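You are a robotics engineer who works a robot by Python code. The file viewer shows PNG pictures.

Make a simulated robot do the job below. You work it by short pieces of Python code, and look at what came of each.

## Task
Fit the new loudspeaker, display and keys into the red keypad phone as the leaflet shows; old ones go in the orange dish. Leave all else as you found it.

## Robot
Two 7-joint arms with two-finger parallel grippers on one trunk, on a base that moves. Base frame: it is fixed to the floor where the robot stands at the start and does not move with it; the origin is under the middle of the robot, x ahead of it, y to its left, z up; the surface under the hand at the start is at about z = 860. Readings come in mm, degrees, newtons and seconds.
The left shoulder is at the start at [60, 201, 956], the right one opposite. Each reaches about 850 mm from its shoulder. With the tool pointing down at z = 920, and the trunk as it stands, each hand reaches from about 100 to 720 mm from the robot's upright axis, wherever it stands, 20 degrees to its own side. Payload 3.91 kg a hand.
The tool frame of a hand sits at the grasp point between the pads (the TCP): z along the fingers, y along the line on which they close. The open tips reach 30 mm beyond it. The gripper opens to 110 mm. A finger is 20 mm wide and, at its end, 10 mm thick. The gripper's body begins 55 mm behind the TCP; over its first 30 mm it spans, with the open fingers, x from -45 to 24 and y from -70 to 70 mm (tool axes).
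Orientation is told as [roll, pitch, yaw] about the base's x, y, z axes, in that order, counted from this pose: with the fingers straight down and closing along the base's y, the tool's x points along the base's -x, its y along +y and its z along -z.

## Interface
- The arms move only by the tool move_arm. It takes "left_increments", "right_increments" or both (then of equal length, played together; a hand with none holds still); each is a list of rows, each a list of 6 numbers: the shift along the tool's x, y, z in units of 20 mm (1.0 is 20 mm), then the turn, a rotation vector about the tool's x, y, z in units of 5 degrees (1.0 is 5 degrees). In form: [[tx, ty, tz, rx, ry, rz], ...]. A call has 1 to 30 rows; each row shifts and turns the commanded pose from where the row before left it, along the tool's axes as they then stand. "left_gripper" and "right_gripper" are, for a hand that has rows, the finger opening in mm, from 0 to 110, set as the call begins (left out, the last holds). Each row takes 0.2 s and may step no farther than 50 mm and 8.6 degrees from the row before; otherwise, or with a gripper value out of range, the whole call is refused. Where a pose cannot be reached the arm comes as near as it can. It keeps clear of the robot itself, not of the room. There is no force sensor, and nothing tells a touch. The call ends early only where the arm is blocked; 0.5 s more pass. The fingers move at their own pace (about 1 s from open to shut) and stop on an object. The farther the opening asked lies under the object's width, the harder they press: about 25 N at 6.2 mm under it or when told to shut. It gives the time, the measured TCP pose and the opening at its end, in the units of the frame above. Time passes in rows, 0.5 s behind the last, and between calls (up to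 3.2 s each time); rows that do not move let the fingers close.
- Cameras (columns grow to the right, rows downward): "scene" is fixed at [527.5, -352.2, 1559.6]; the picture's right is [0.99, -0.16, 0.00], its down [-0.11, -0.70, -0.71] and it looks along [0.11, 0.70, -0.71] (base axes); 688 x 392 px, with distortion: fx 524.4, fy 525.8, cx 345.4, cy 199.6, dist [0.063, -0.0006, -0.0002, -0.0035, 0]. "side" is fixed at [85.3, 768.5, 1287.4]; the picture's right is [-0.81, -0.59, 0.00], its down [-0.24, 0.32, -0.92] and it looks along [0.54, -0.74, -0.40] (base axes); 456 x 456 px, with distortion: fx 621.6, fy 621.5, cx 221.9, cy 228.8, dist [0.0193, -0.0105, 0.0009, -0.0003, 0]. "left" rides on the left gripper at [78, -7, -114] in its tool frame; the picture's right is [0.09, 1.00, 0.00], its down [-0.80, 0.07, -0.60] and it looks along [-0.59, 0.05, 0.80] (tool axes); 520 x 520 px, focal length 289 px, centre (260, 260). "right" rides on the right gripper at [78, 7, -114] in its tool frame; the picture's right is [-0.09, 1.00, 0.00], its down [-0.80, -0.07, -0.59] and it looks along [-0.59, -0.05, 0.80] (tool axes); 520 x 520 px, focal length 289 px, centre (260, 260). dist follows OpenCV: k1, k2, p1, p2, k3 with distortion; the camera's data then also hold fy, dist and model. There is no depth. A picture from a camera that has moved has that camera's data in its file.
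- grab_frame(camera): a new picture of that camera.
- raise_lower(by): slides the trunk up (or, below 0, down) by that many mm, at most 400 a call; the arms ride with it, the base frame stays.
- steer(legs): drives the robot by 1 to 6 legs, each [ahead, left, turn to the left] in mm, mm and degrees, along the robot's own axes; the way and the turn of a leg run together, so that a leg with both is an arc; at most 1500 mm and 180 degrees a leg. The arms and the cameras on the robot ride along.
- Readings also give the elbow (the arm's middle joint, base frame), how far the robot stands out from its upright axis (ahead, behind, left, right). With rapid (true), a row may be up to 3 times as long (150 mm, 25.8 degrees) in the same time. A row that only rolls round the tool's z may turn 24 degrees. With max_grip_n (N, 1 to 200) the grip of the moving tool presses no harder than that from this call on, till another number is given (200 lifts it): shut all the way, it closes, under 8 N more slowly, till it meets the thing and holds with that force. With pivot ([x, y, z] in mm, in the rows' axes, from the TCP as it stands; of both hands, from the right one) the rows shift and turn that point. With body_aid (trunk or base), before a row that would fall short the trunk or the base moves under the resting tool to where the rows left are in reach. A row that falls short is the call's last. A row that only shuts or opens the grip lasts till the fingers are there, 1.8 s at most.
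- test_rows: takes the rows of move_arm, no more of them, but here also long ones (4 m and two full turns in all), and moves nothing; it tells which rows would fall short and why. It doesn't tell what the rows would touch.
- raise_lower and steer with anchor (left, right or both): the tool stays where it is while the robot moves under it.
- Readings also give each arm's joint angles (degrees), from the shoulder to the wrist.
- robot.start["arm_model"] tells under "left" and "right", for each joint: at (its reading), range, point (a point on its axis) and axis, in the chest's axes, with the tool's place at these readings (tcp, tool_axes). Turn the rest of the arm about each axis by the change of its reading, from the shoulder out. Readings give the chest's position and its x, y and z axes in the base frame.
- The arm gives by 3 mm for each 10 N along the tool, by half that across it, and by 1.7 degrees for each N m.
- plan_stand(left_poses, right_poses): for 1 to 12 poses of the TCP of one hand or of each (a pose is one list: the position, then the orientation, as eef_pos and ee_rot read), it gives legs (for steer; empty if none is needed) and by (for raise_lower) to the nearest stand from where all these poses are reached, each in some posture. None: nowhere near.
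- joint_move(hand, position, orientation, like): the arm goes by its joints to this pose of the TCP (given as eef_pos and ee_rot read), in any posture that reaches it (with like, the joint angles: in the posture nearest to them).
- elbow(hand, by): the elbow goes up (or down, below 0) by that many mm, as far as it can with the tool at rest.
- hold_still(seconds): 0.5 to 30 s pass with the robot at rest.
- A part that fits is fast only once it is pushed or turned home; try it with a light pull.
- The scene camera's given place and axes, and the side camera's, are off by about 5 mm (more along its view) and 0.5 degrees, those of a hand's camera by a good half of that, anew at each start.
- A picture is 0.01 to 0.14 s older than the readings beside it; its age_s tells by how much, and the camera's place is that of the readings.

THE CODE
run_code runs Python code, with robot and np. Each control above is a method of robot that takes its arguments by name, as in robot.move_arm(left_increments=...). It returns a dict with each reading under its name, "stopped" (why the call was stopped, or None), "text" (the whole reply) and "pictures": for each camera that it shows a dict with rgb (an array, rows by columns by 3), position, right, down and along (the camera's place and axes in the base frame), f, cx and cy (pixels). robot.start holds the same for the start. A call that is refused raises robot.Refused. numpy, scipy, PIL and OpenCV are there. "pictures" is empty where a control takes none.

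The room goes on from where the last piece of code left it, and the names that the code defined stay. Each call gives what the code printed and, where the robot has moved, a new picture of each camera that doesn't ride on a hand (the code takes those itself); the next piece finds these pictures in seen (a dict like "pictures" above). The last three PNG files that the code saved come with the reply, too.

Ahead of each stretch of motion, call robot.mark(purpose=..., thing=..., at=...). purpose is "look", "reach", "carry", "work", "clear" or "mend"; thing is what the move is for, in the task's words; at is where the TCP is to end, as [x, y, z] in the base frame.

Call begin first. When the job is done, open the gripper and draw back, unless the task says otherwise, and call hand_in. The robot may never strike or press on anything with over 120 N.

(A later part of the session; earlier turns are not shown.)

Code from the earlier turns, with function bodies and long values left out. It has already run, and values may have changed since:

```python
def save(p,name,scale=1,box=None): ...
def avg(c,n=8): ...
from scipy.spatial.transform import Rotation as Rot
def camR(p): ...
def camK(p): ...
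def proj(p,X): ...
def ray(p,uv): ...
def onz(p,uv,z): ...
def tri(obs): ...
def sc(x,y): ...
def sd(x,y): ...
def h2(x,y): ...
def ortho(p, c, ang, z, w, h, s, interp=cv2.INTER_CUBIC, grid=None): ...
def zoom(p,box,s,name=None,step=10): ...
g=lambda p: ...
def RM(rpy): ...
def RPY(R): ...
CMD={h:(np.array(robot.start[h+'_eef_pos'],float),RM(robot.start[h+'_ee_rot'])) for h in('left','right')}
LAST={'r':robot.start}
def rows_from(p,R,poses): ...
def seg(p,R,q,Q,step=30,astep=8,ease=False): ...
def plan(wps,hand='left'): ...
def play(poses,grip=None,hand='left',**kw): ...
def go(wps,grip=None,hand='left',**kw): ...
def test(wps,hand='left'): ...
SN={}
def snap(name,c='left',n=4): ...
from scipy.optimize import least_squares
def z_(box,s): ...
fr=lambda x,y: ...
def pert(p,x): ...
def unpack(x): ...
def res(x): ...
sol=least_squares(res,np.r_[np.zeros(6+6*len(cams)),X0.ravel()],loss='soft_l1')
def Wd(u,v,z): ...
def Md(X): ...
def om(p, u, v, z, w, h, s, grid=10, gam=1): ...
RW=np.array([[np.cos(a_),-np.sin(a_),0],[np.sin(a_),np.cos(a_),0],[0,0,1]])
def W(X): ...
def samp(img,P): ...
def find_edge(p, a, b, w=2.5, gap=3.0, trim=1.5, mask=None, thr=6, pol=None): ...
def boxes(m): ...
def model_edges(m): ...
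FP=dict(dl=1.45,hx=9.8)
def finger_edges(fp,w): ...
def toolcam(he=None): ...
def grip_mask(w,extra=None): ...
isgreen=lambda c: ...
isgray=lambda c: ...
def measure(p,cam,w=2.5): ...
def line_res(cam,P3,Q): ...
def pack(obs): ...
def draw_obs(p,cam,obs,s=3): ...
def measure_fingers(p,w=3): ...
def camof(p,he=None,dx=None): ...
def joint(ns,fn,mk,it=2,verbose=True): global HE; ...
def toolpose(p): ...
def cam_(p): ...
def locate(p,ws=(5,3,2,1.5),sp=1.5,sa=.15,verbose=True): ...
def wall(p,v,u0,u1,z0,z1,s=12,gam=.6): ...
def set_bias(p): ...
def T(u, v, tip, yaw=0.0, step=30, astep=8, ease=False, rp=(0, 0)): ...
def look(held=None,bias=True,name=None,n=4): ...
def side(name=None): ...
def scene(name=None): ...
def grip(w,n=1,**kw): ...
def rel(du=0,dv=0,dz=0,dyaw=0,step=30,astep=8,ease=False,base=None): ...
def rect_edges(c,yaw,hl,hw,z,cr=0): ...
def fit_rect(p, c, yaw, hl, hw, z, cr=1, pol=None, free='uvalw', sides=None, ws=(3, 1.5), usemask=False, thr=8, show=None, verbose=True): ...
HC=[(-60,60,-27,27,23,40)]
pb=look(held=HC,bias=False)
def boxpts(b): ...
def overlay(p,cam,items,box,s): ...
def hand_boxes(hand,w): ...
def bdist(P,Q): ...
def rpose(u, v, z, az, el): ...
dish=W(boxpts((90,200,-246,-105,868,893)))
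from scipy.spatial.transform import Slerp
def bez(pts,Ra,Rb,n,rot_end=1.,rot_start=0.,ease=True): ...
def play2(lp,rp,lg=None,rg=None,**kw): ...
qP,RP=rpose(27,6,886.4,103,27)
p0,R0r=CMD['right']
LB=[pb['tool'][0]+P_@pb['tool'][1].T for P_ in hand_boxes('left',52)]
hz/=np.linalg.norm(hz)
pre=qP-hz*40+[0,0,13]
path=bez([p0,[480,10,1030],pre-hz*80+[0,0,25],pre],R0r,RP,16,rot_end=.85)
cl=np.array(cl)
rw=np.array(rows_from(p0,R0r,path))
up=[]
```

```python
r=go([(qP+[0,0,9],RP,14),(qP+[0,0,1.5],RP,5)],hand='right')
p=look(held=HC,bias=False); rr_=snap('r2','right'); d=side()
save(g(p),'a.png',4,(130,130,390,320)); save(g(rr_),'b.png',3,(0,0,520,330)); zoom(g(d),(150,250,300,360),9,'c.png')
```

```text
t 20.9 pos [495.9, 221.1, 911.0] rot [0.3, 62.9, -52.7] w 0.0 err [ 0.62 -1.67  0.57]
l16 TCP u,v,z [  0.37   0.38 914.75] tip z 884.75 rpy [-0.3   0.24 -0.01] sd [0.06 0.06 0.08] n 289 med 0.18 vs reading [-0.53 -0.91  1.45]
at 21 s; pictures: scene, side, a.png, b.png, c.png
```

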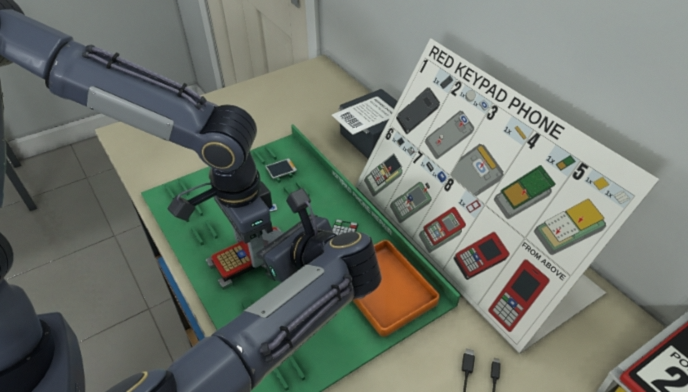

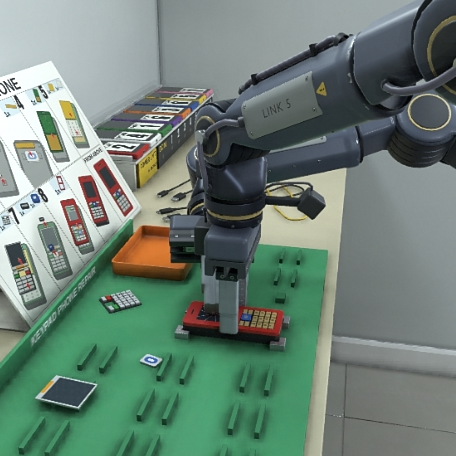

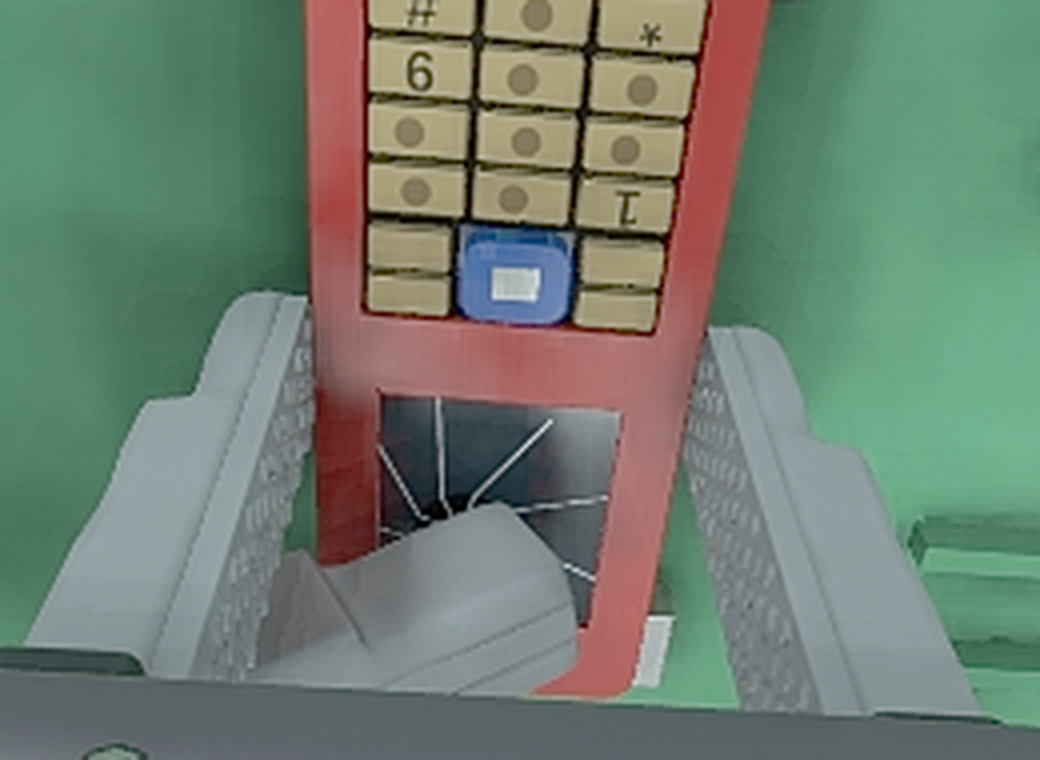

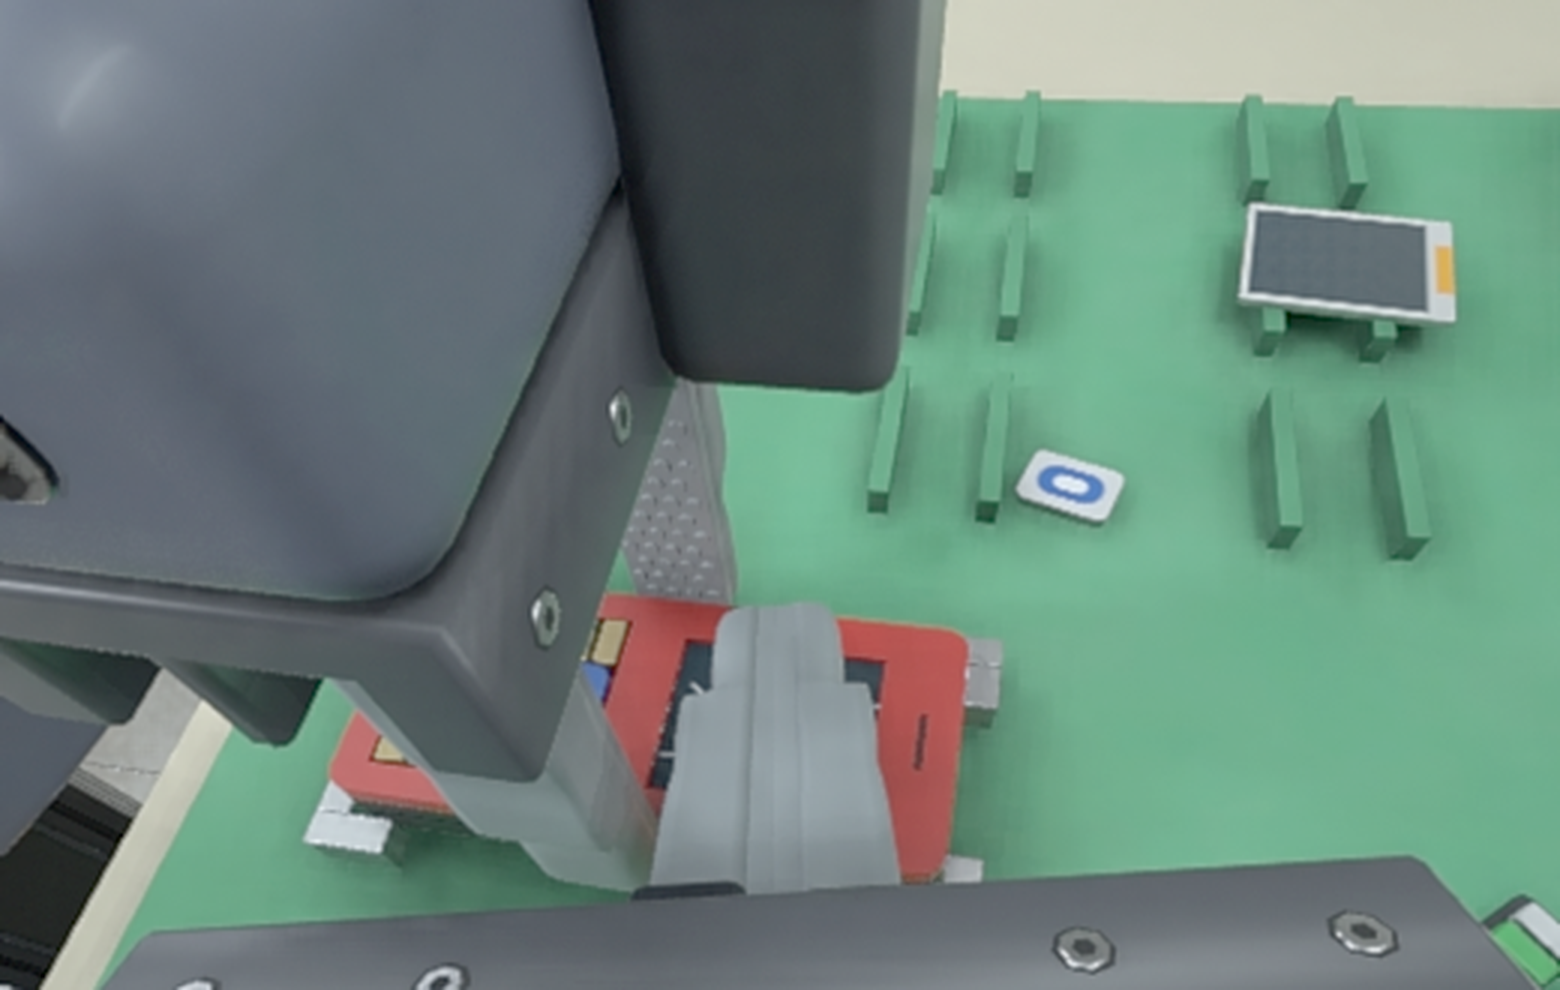

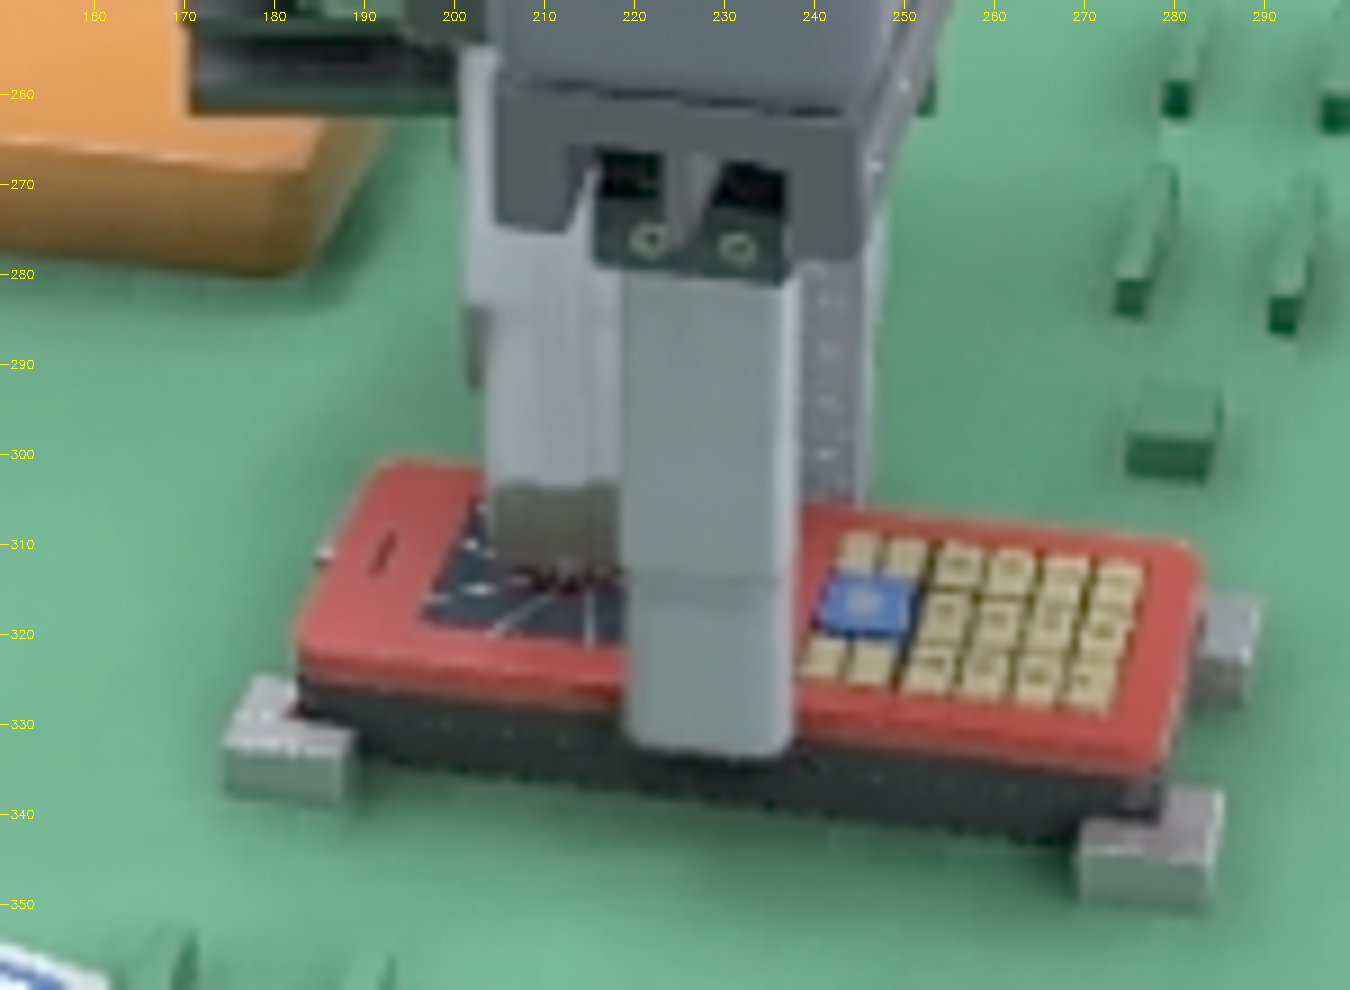

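```python
robot.mark(purpose='work',thing='red front cover: hold the phone down and pull the cover off',at=[459.7,224.1,921])
r=go([(qP+[0,0,-4.5],RP,2)],hand='right')
pa=look(held=HC,bias=False); snap('r3','right')
go([rel(dz=6,step=1.5)]); print(LAST['r']['right_eef_pos'])
pb=look(held=HC,bias=False); d=side(); rr_=snap('r4','right')
save(np.hstack([om(camof(pa),0,0,887.7,80,140,9,5),om(camof(pb),0,0,887.7+pb['m'][0][2]-pa['m'][0][2],80,140,9,5)]),'a.png'); save(wall(d,26,-70,70,862,900),'b.png'); save(g(rr_),'c.png',4,(90,170,360,310))
```

```text
t 21.7 pos [496.7, 219.4, 906.7] rot [0.6, 63.1, -52.6] w 0.0 err [ 1.42 -3.37  2.27]
l17 TCP u,v,z [  0.35   0.38 914.66] tip z 884.66 rpy [-0.28  0.2  -0.01] sd [0.06 0.06 0.08] n 290 med 0.18 vs reading [-0.55 -0.91  1.46]
t 22.8 pos [461.2, 225.2, 917.3] rot [-0.2, 0.5, 24.4] w 51.7 err [-0.24  0.82 -1.46]
[496.6, 221.9, 908.6]
l18 TCP u,v,z [  0.79  -0.38 918.46] tip z 888.46 rpy [-0.27  0.51  0.01] sd [0.06 0.06 0.08] n 291 med 0.19 vs reading [-1.04 -0.82  1.16]
at 23 s; pictures: scene, side, a.png, b.png, c.png
```

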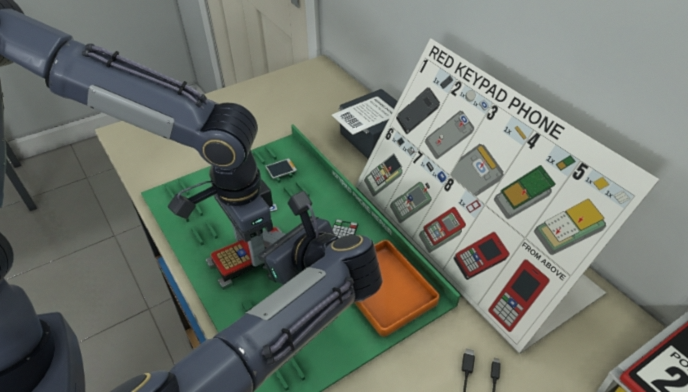

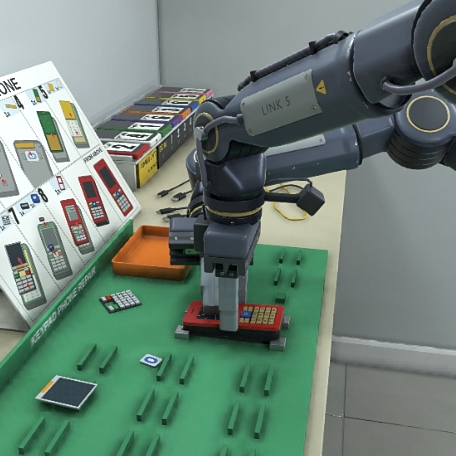

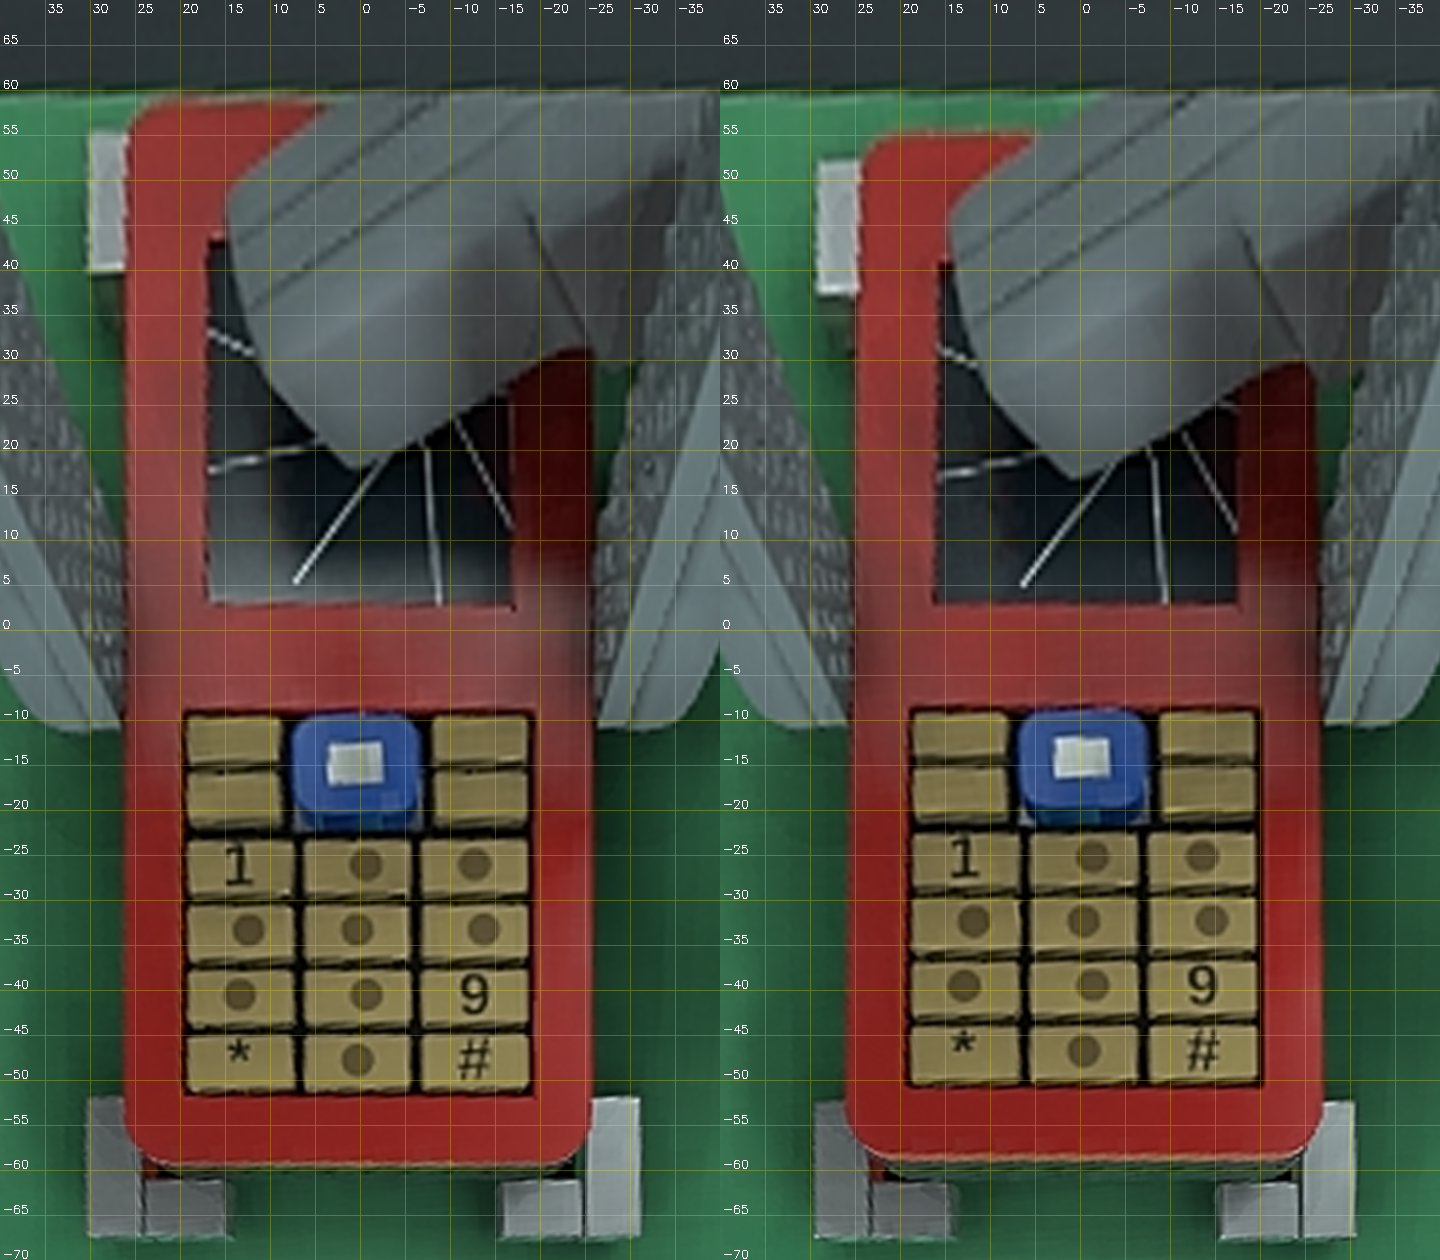

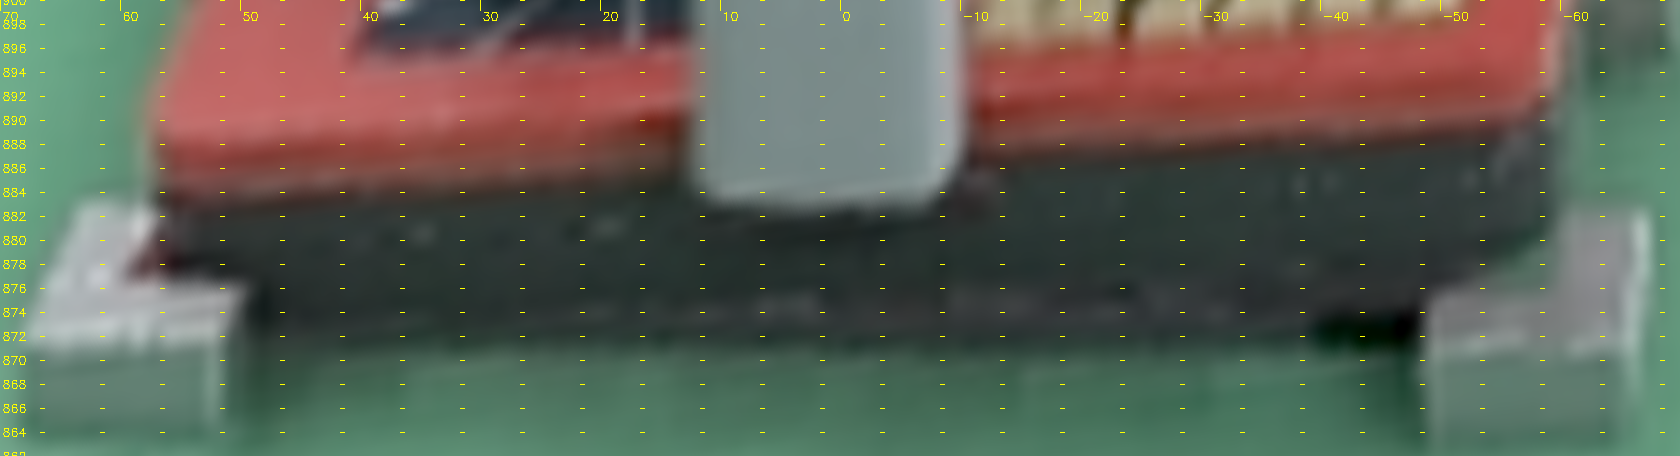

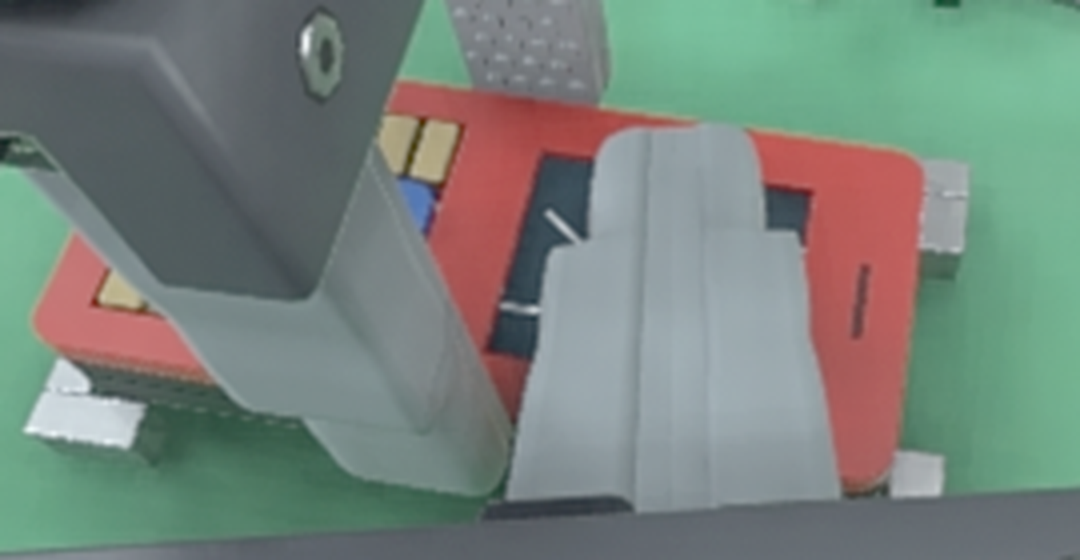

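```python
for n in('r0','r1','r2','r3','r4'):
    q=SN[n]; q['dx']=sol.x[24:30].copy() if n=='r0' else SN['r%d'%(max(0,int(n[1])-1))]['dx'].copy()
    locate(q,(4,3,2,1.5),2.5,.3); c=cam_(q); print(n,'cam',Md(c['position']),'read',Md(q['position']),'tcp read',Md(q['eef_pos']))
ims=[om(camof(SN[n]),15,0,886.5,44,40,13,0,.7) for n in('l15','l16','l17')]
save(np.hstack(ims),'a.png')
save(np.hstack([zoom(g(SN['r0']),(130,195,190,260),9),zoom(g(SN['r0']),(345,180,405,245),9),zoom(g(SN['r1']),(230,190,290,255),9)]),'b.png')
```

```text
[-0.57  0.15  1.86  0.09  0.01 -0.06] 173 0.08351243048496837
r0 cam [-213.71  -80.52 1170.  ] read [-214.51  -79.42 1171.4 ] tcp read [-147.27 -117.49 1059.  ]
[-1.15  0.72  2.98  0.12 -0.33 -0.08] 185 0.14232704991428147
r1 cam [  58.98 -116.23 1041.31] read [  60.45 -116.64 1044.2 ] tcp read [ 40.48 -53.72 923.1 ]
[-3.27  0.19  3.15  0.06 -0.31 -0.1 ] 212 0.12917025276053368
r2 cam [  50.59  -78.85 1029.94] read [  54.23  -79.41 1032.6 ] tcp read [ 31.88 -17.4  911.  ]
[-1.1  -0.12  3.46  0.04 -0.4  -0.17] 215 0.12523010197876072
r3 cam [  51.41  -79.79 1025.55] read [  53.01  -81.17 1028.5 ] tcp read [ 31.92 -19.28 906.7 ]
[-1.93  1.24  4.28  0.13 -0.44 -0.13] 216 0.13532379498424574
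r4 cam [  51.53  -80.5  1026.57] read [  53.9   -80.91 1030.8 ] tcp read [ 32.85 -16.95 908.6 ]
at 23 s; pictures: a.png, b.png
```

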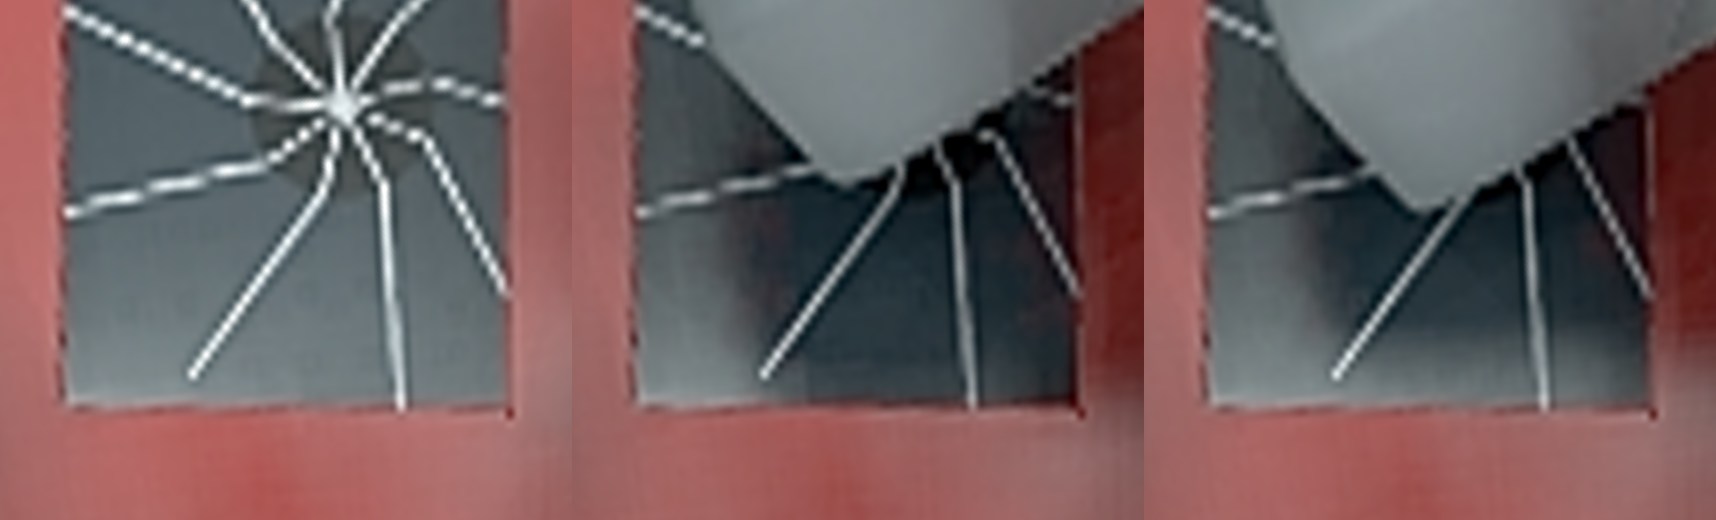

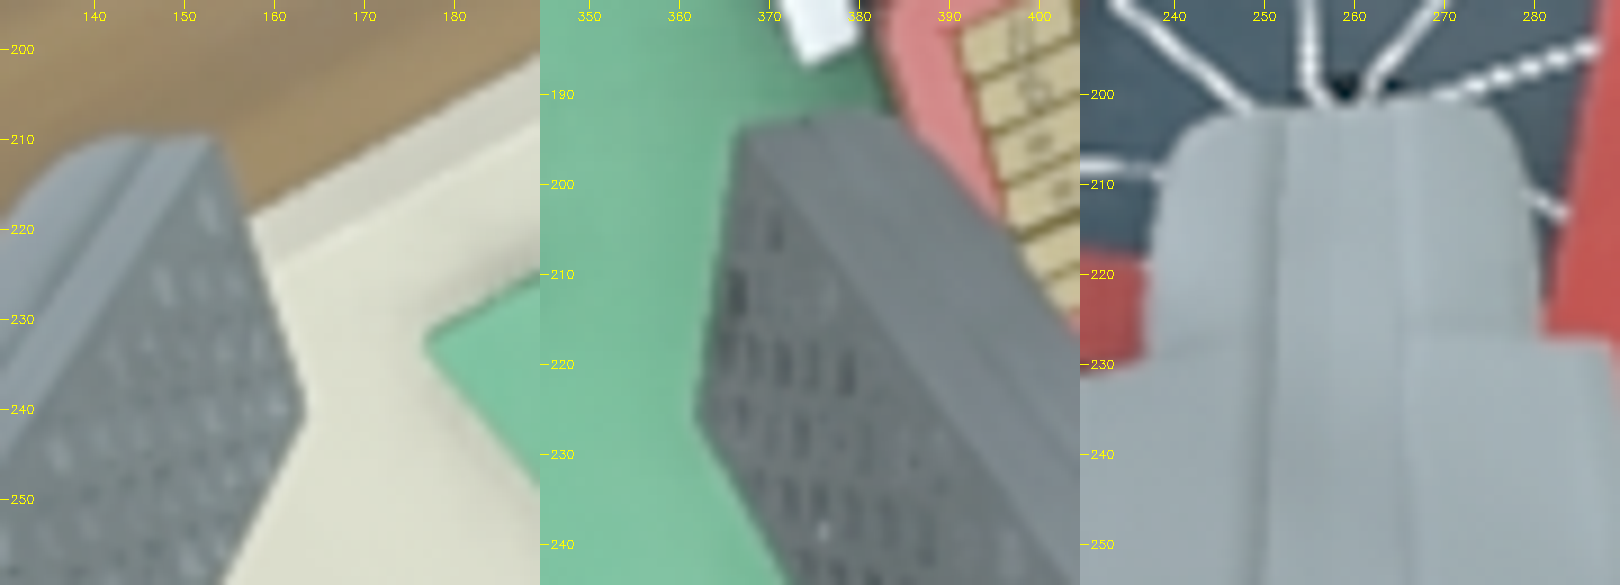

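```python
CRr=np.mean([camR(SN[n])@RM(SN[n]['ee_rot']) for n in('r0','r1','r2','r3','r4')],0); u_,s_,v_=np.linalg.svd(CRr); CRr=u_@v_
tcr=dict(position=np.array([78,7,-114.]),right=CRr[0],down=CRr[1],along=CRr[2],f=289.1,cx=260.,cy=260.)
pts=np.array([[9.9,-56.15,30],[-9.9,-56.15,30],[9.9,56.15,30],[-9.9,56.15,30]]); uv=np.array([[153.3,209.5],[163.5,240.5],[366.3,193.7],[361.7,225.5]])
s=least_squares(lambda x:np.r_[(proj(pert(tcr,x),pts)-uv).ravel()/.3,(x[3:]-[.1,-.35,-.1])/.15],np.zeros(6)); HER=s.x; print(HER,s.fun)
def rtool(p):
    c=cam_(p); t=pert(tcr,HER); R=camR(c).T@camR(t); return c['position']-R@t['position'],R
for n in('r1','r2','r3','r4'):
    q,R=rtool(SN[n]); print(n,Md(q),RPY(R),'edge ends',Md(q+R@[-9.9,-8,30]),Md(q+R@[-9.9,8,30]))
for n in('l3','l4','l5','l12','l13','l15'):
    e,Q,wt=pack(measure_fingers(SN[n],3)); F=finger_edges(FP,float(SN[n]['gripper_width'])); r=line_res(toolcam(),np.array([F[k] for k in e]),Q); e=np.array(e)
    print(n,SN[n]['gripper_width'],{str(k):round(float(np.median(r[e==k])),2) for k in sorted(set(e))})
```

```text
[-1.02 -0.13  4.55  0.16 -0.41  0.07] [-0.04  0.14  0.6   0.55  0.15 -2.76 -0.7   2.31  0.37 -0.41  1.14]
r1 [ 39.2  -55.16 923.95] [  0.07  62.98 -53.13] edge ends [ 26.47 -35.27 901.5 ] [ 42.07 -31.71 901.51]
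r2 [ 30.87 -17.8  912.57] [  0.12  62.97 -53.1 ] edge ends [ 18.15   2.09 890.11] [ 33.75   5.65 890.12]
r3 [ 31.74 -18.34 908.38] [  0.24  63.16 -53.01] edge ends [ 19.03   1.64 885.98] [ 34.63   5.19 886.01]
r4 [ 32.11 -18.37 909.72] [  0.55  63.45 -52.83] edge ends [ 19.46   1.75 887.42] [ 35.07   5.28 887.49]
l3 62.1 {'e+1': 0.12, 'e-1': -0.29, 'f+1': 0.28, 'f-1': -0.43, 'n+1': 0.22, 'n-1': -0.25, 't+1': -0.43, 't-1': 0.19}
l4 58.2 {'e+1': 0.21, 'e-1': -0.44, 'f+1': 0.06, 'f-1': -0.56, 'n+1': 0.12, 'n-1': -0.18, 't+1': 2.46, 't-1': -1.38}
l5 51.8 {'e+1': 0.46, 'e-1': -0.49, 'f+1': 0.39, 'f-1': -2.03, 'n+1': 0.29, 'n-1': -0.3, 't+1': 0.12, 't-1': -0.83}
l12 56.4 {'e+1': 0.26, 'e-1': -0.67, 'f+1': -2.58, 'f-1': -0.3, 'n+1': 0.02, 'n-1': 0.01, 't+1': -0.19, 't-1': -1.39}
l13 51.7 {'e+1': 0.46, 'e-1': -0.48, 'f+1': 0.32, 'f-1': -1.74, 'n+1': 0.29, 'n-1': -0.21, 't+1': -1.08, 't-1': 0.84}
l15 51.7 {'e+1': 0.45, 'e-1': -0.48, 'f+1': 0.38, 'f-1': -0.7, 'n+1': 0.33, 'n-1': -0.26, 't+1': 0.07, 't-1': 0.85}
at 23 s; pictures: none, as the robot has not moved
```

```python
r=go([(qP+[0,0,-7.5],RP,1)],hand='right')
pb=look(held=HC,bias=False); d=side(); rr_=snap('r5','right'); rr_['dx']=SN['r4']['dx'].copy(); locate(rr_,(4,3,2,1.5),2.5,.3); q,R=rtool(rr_); print(Md(q+R@[-9.9,0,30]))
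save(om(camof(pb),0,0,887.7+pb['m'][0][2]-pa['m'][0][2],80,140,7,5),'a.png'); save(wall(d,26,-70,70,862,900),'b.png')
```

```text
t 23.4 pos [496.0, 220.5, 906.6] rot [1.0, 63.4, -52.4] w 0.0 err [ 0.72 -2.27  5.17]
l19 TCP u,v,z [  0.34  -0.83 922.25] tip z 892.25 rpy [-0.36  0.2  -0.03] sd [0.07 0.07 0.09] n 293 med 0.18 vs reading [ 0.24 -0.07 -0.45]
[-2.78 -0.09  4.01  0.05 -0.49 -0.16] 220 0.13929771011570874
[ 26.62   4.07 886.85]
at 23 s; pictures: scene, side, a.png, b.png
```

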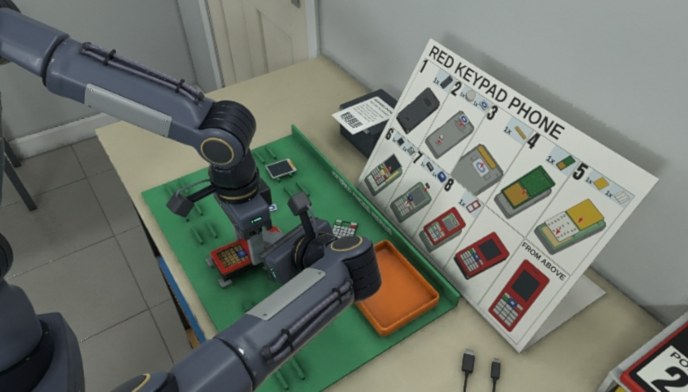

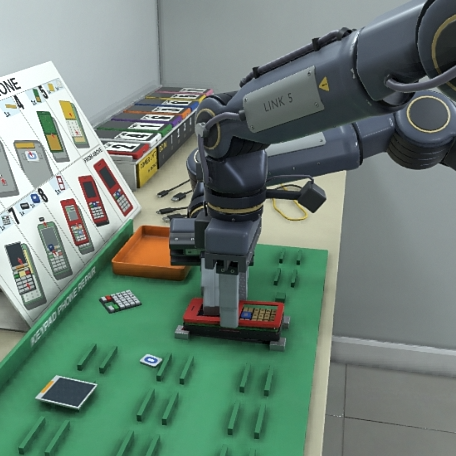

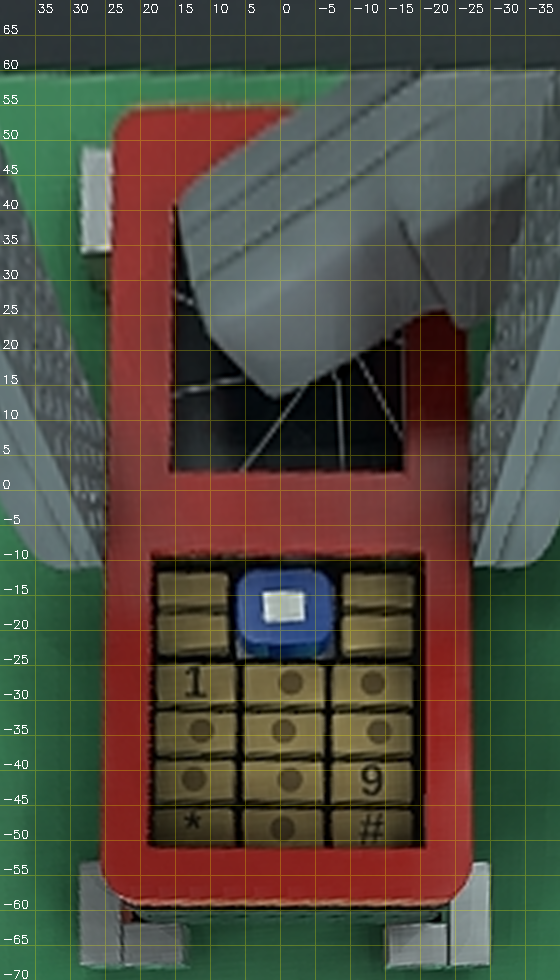

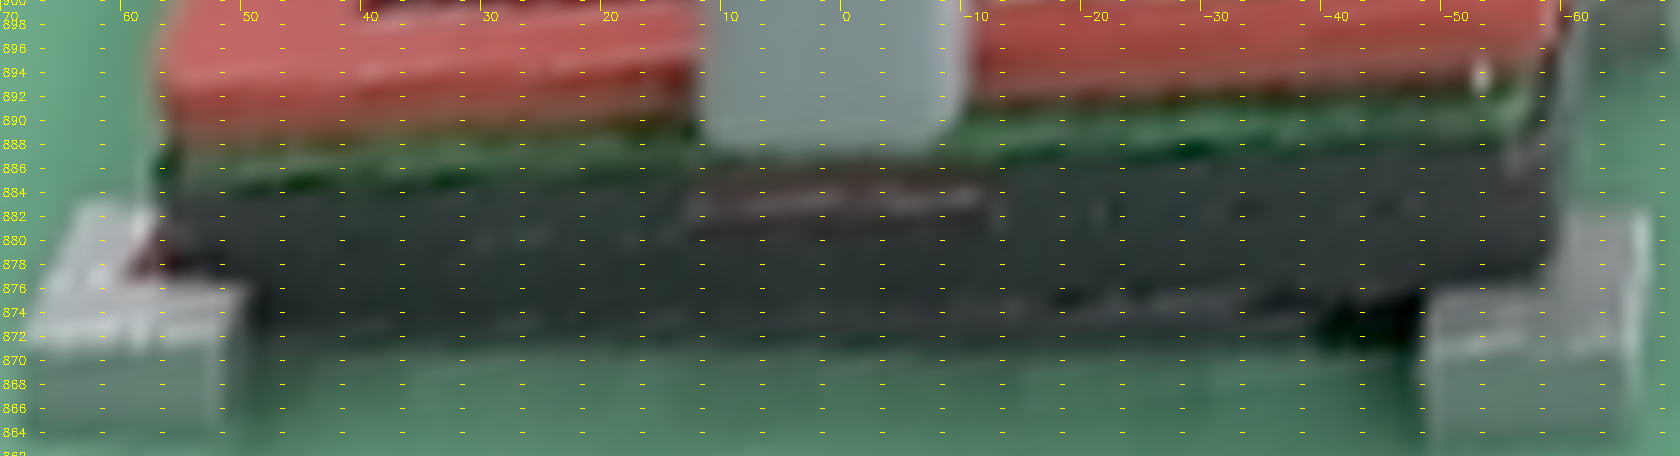

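```python
def blob(p,uv,r=3.2,dark=True):
    uv=np.array(uv,float)
    for _ in range(4):
        x0,y0=np.round(uv).astype(int); k=int(r+2); yy,xx=np.mgrid[y0-k:y0+k+1,x0-k:x0+k+1]; I=p['f32'][y0-k:y0+k+1,x0-k:x0+k+1].sum(-1)
        dd=np.hypot(xx-uv[0],yy-uv[1]); bg=np.median(I[(dd>r)&(dd<r+1.2)]); w_=np.clip((bg-I) if dark else (I-bg),0,None)*(dd<=r+.5)
        uv=np.array([(w_*xx).sum(),(w_*yy).sum()])/w_.sum()
    return uv
dots=[(-48,0),(-40.8,13),(-33.5,-14.2),(-26.4,-13),(-33.6,12),(-40.8,-1),(-33.5,0),(-26.4,-1)]
c3=camof(SN['l3']); DOT=np.array([Md(onz(c3,blob(SN['l3'],proj(c3,W([u,v,888.3])),4.5),888.3)) for u,v in dots]); print(DOT)
c=camof(pb)
def hpose(x,X): return (X-[52,0,872])@Rot.from_euler('xyz',x[3:],degrees=True).as_matrix().T+[52,0,872]+x[:3]
x=np.array([-.3,-.5,0,0,2.2,0.])
for _ in range(2):
    uv=np.array([blob(pb,q,4.5) for q in proj(c,W(hpose(x,DOT)))])
    s=least_squares(lambda x:np.r_[(proj(c,W(hpose(x,DOT)))-uv).ravel()/.15,x[2]/.2,x[3]/.5,(x[4]-2.2)/.3],x); x=s.x
print(x,s.fun,hpose(x,np.array([[-59,26,872],[-59,-26,872],[59,26,872],[59,-26,872]])))
zoom(g(pb),(180,60,350,150),9,'a.png'); zoom(g(rr_),(90,200,360,310),6,'b.png')
```

```text
[[-47.97  -0.01 888.3 ]
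 [-40.69  13.01 888.3 ]
 [-33.52 -14.06 888.3 ]
 [-26.31 -13.05 888.3 ]
 [-33.5   11.97 888.3 ]
 [-40.7   -1.03 888.3 ]
 [-33.5   -0.02 888.3 ]
 [-26.14  -1.06 888.3 ]]
[-1.24 -0.97  0.44 -0.26  3.08 -0.37] [-0.47  2.1   0.19 -0.27  1.54  0.34  1.08 -0.41 -0.51  0.39 -0.81  1.54 -0.02 -0.17 -0.96 -4.33  2.19 -0.52  2.93] [[-59.92  25.74 878.29]
 [-60.24 -26.26 878.52]
 [ 57.91  24.98 871.94]
 [ 57.59 -27.02 872.18]]
at 23 s; pictures: a.png, b.png
```

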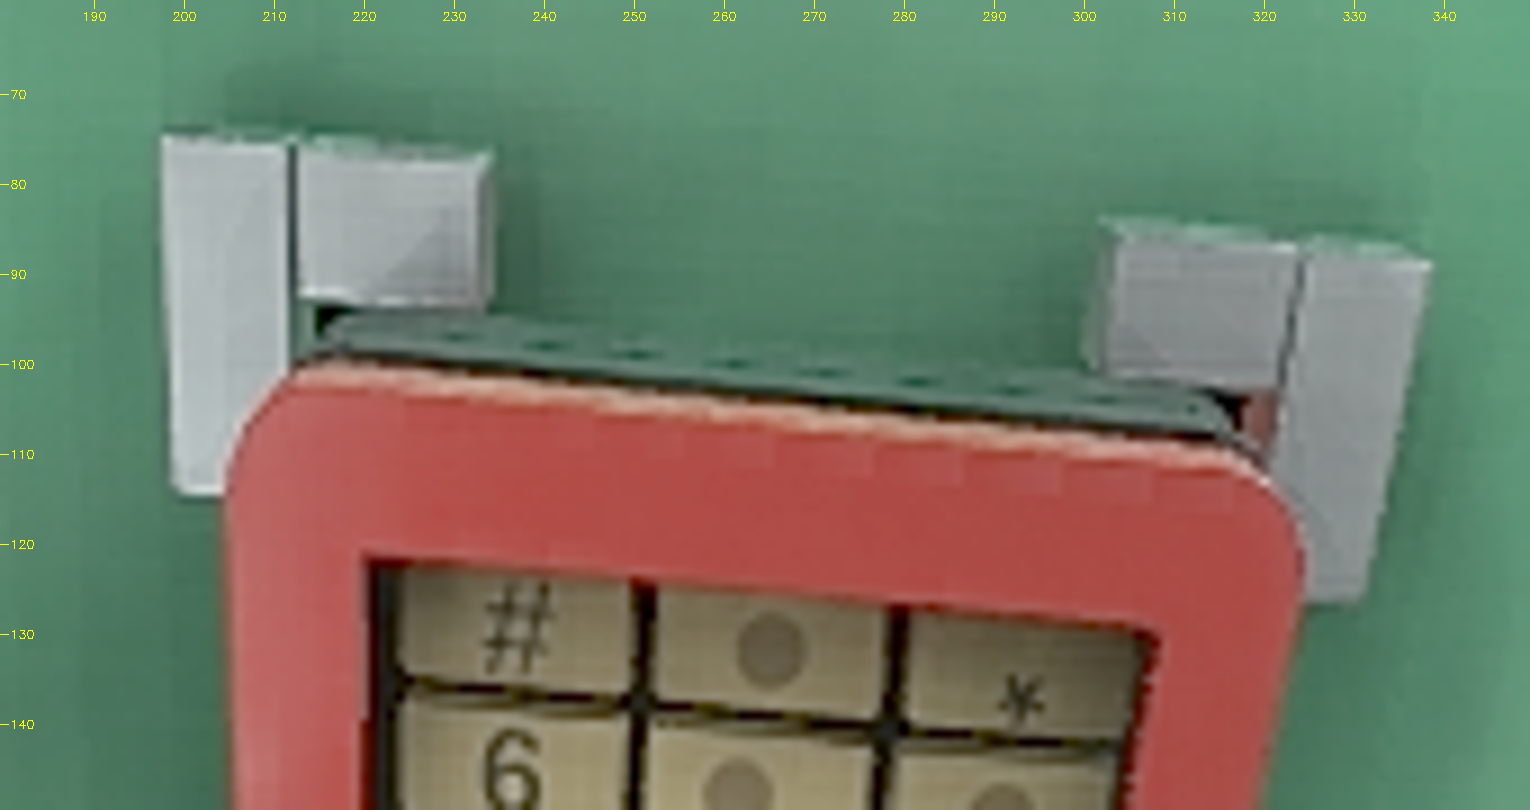

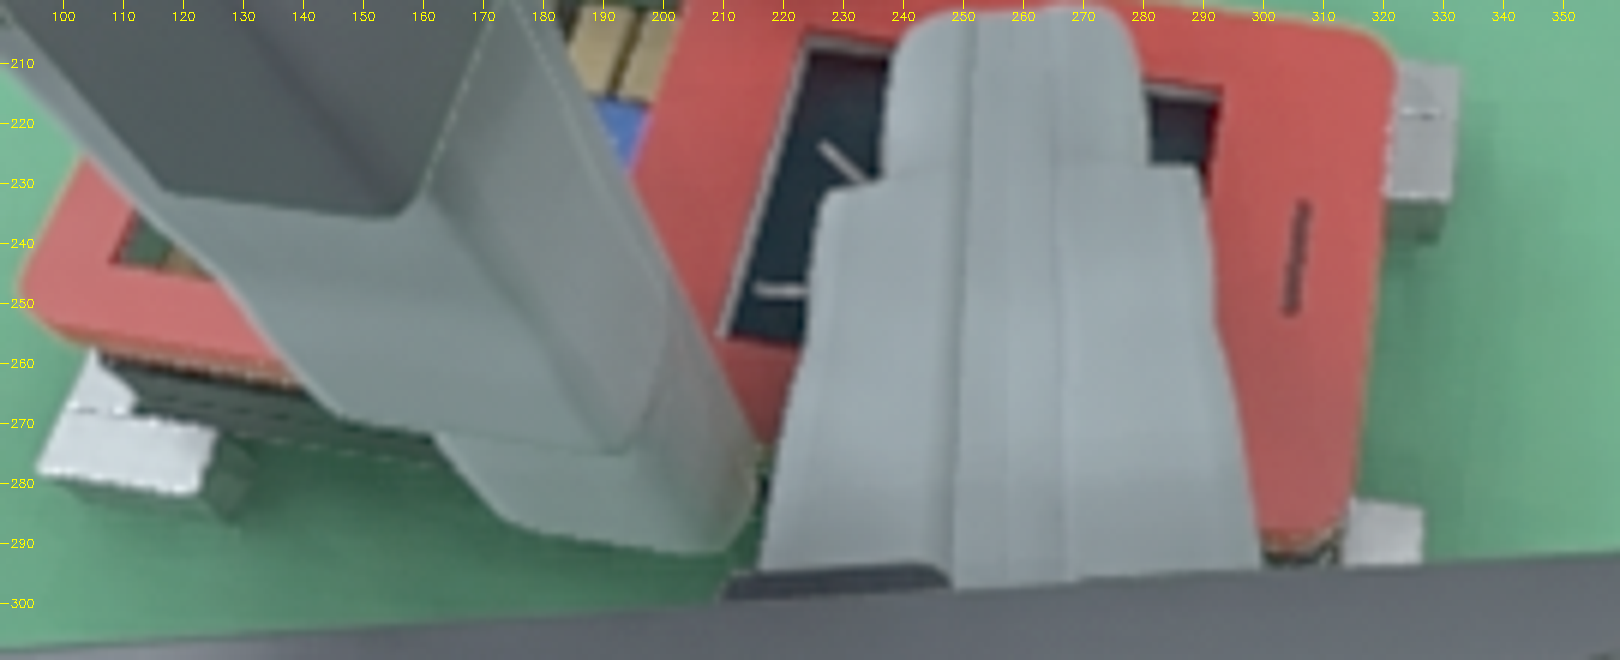

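```python
robot.mark(purpose='mend',thing='phone housing: slide it back into its holder',at=[float(x) for x in qP+RW@[3,0,-4]])
r=go([(qP+RW@[0,0,-4.2],RP,2),(qP+RW@[3,.4,-4.2],RP,1)],hand='right')
pb=look(held=HC,bias=False); d=side(); rr_=snap('r6','right'); rr_['dx']=SN['r4']['dx'].copy(); locate(rr_,(4,3,2,1.5),2.5,.3); q,R=rtool(rr_); print(Md(q+R@[-9.9,0,30]))
zoom(g(pb),(180,60,350,300),5,'a.png'); save(wall(d,26,-70,70,862,900),'b.png')
```

```text
t 24.9 pos [496.9, 222.8, 908.9] rot [0.6, 63.4, -52.4] w 0.0 err [-0.96 -1.55  4.17]
l20 TCP u,v,z [  0.29  -0.38 921.89] tip z 891.89 rpy [-0.31  0.31  0.  ] sd [0.07 0.07 0.09] n 288 med 0.19 vs reading [ 0.22 -0.06 -0.51]
[-3.21  0.45  2.96  0.04 -0.51 -0.12] 211 0.11559978775364055
[ 28.54   5.25 886.89]
at 25 s; pictures: scene, side, a.png, b.png
```

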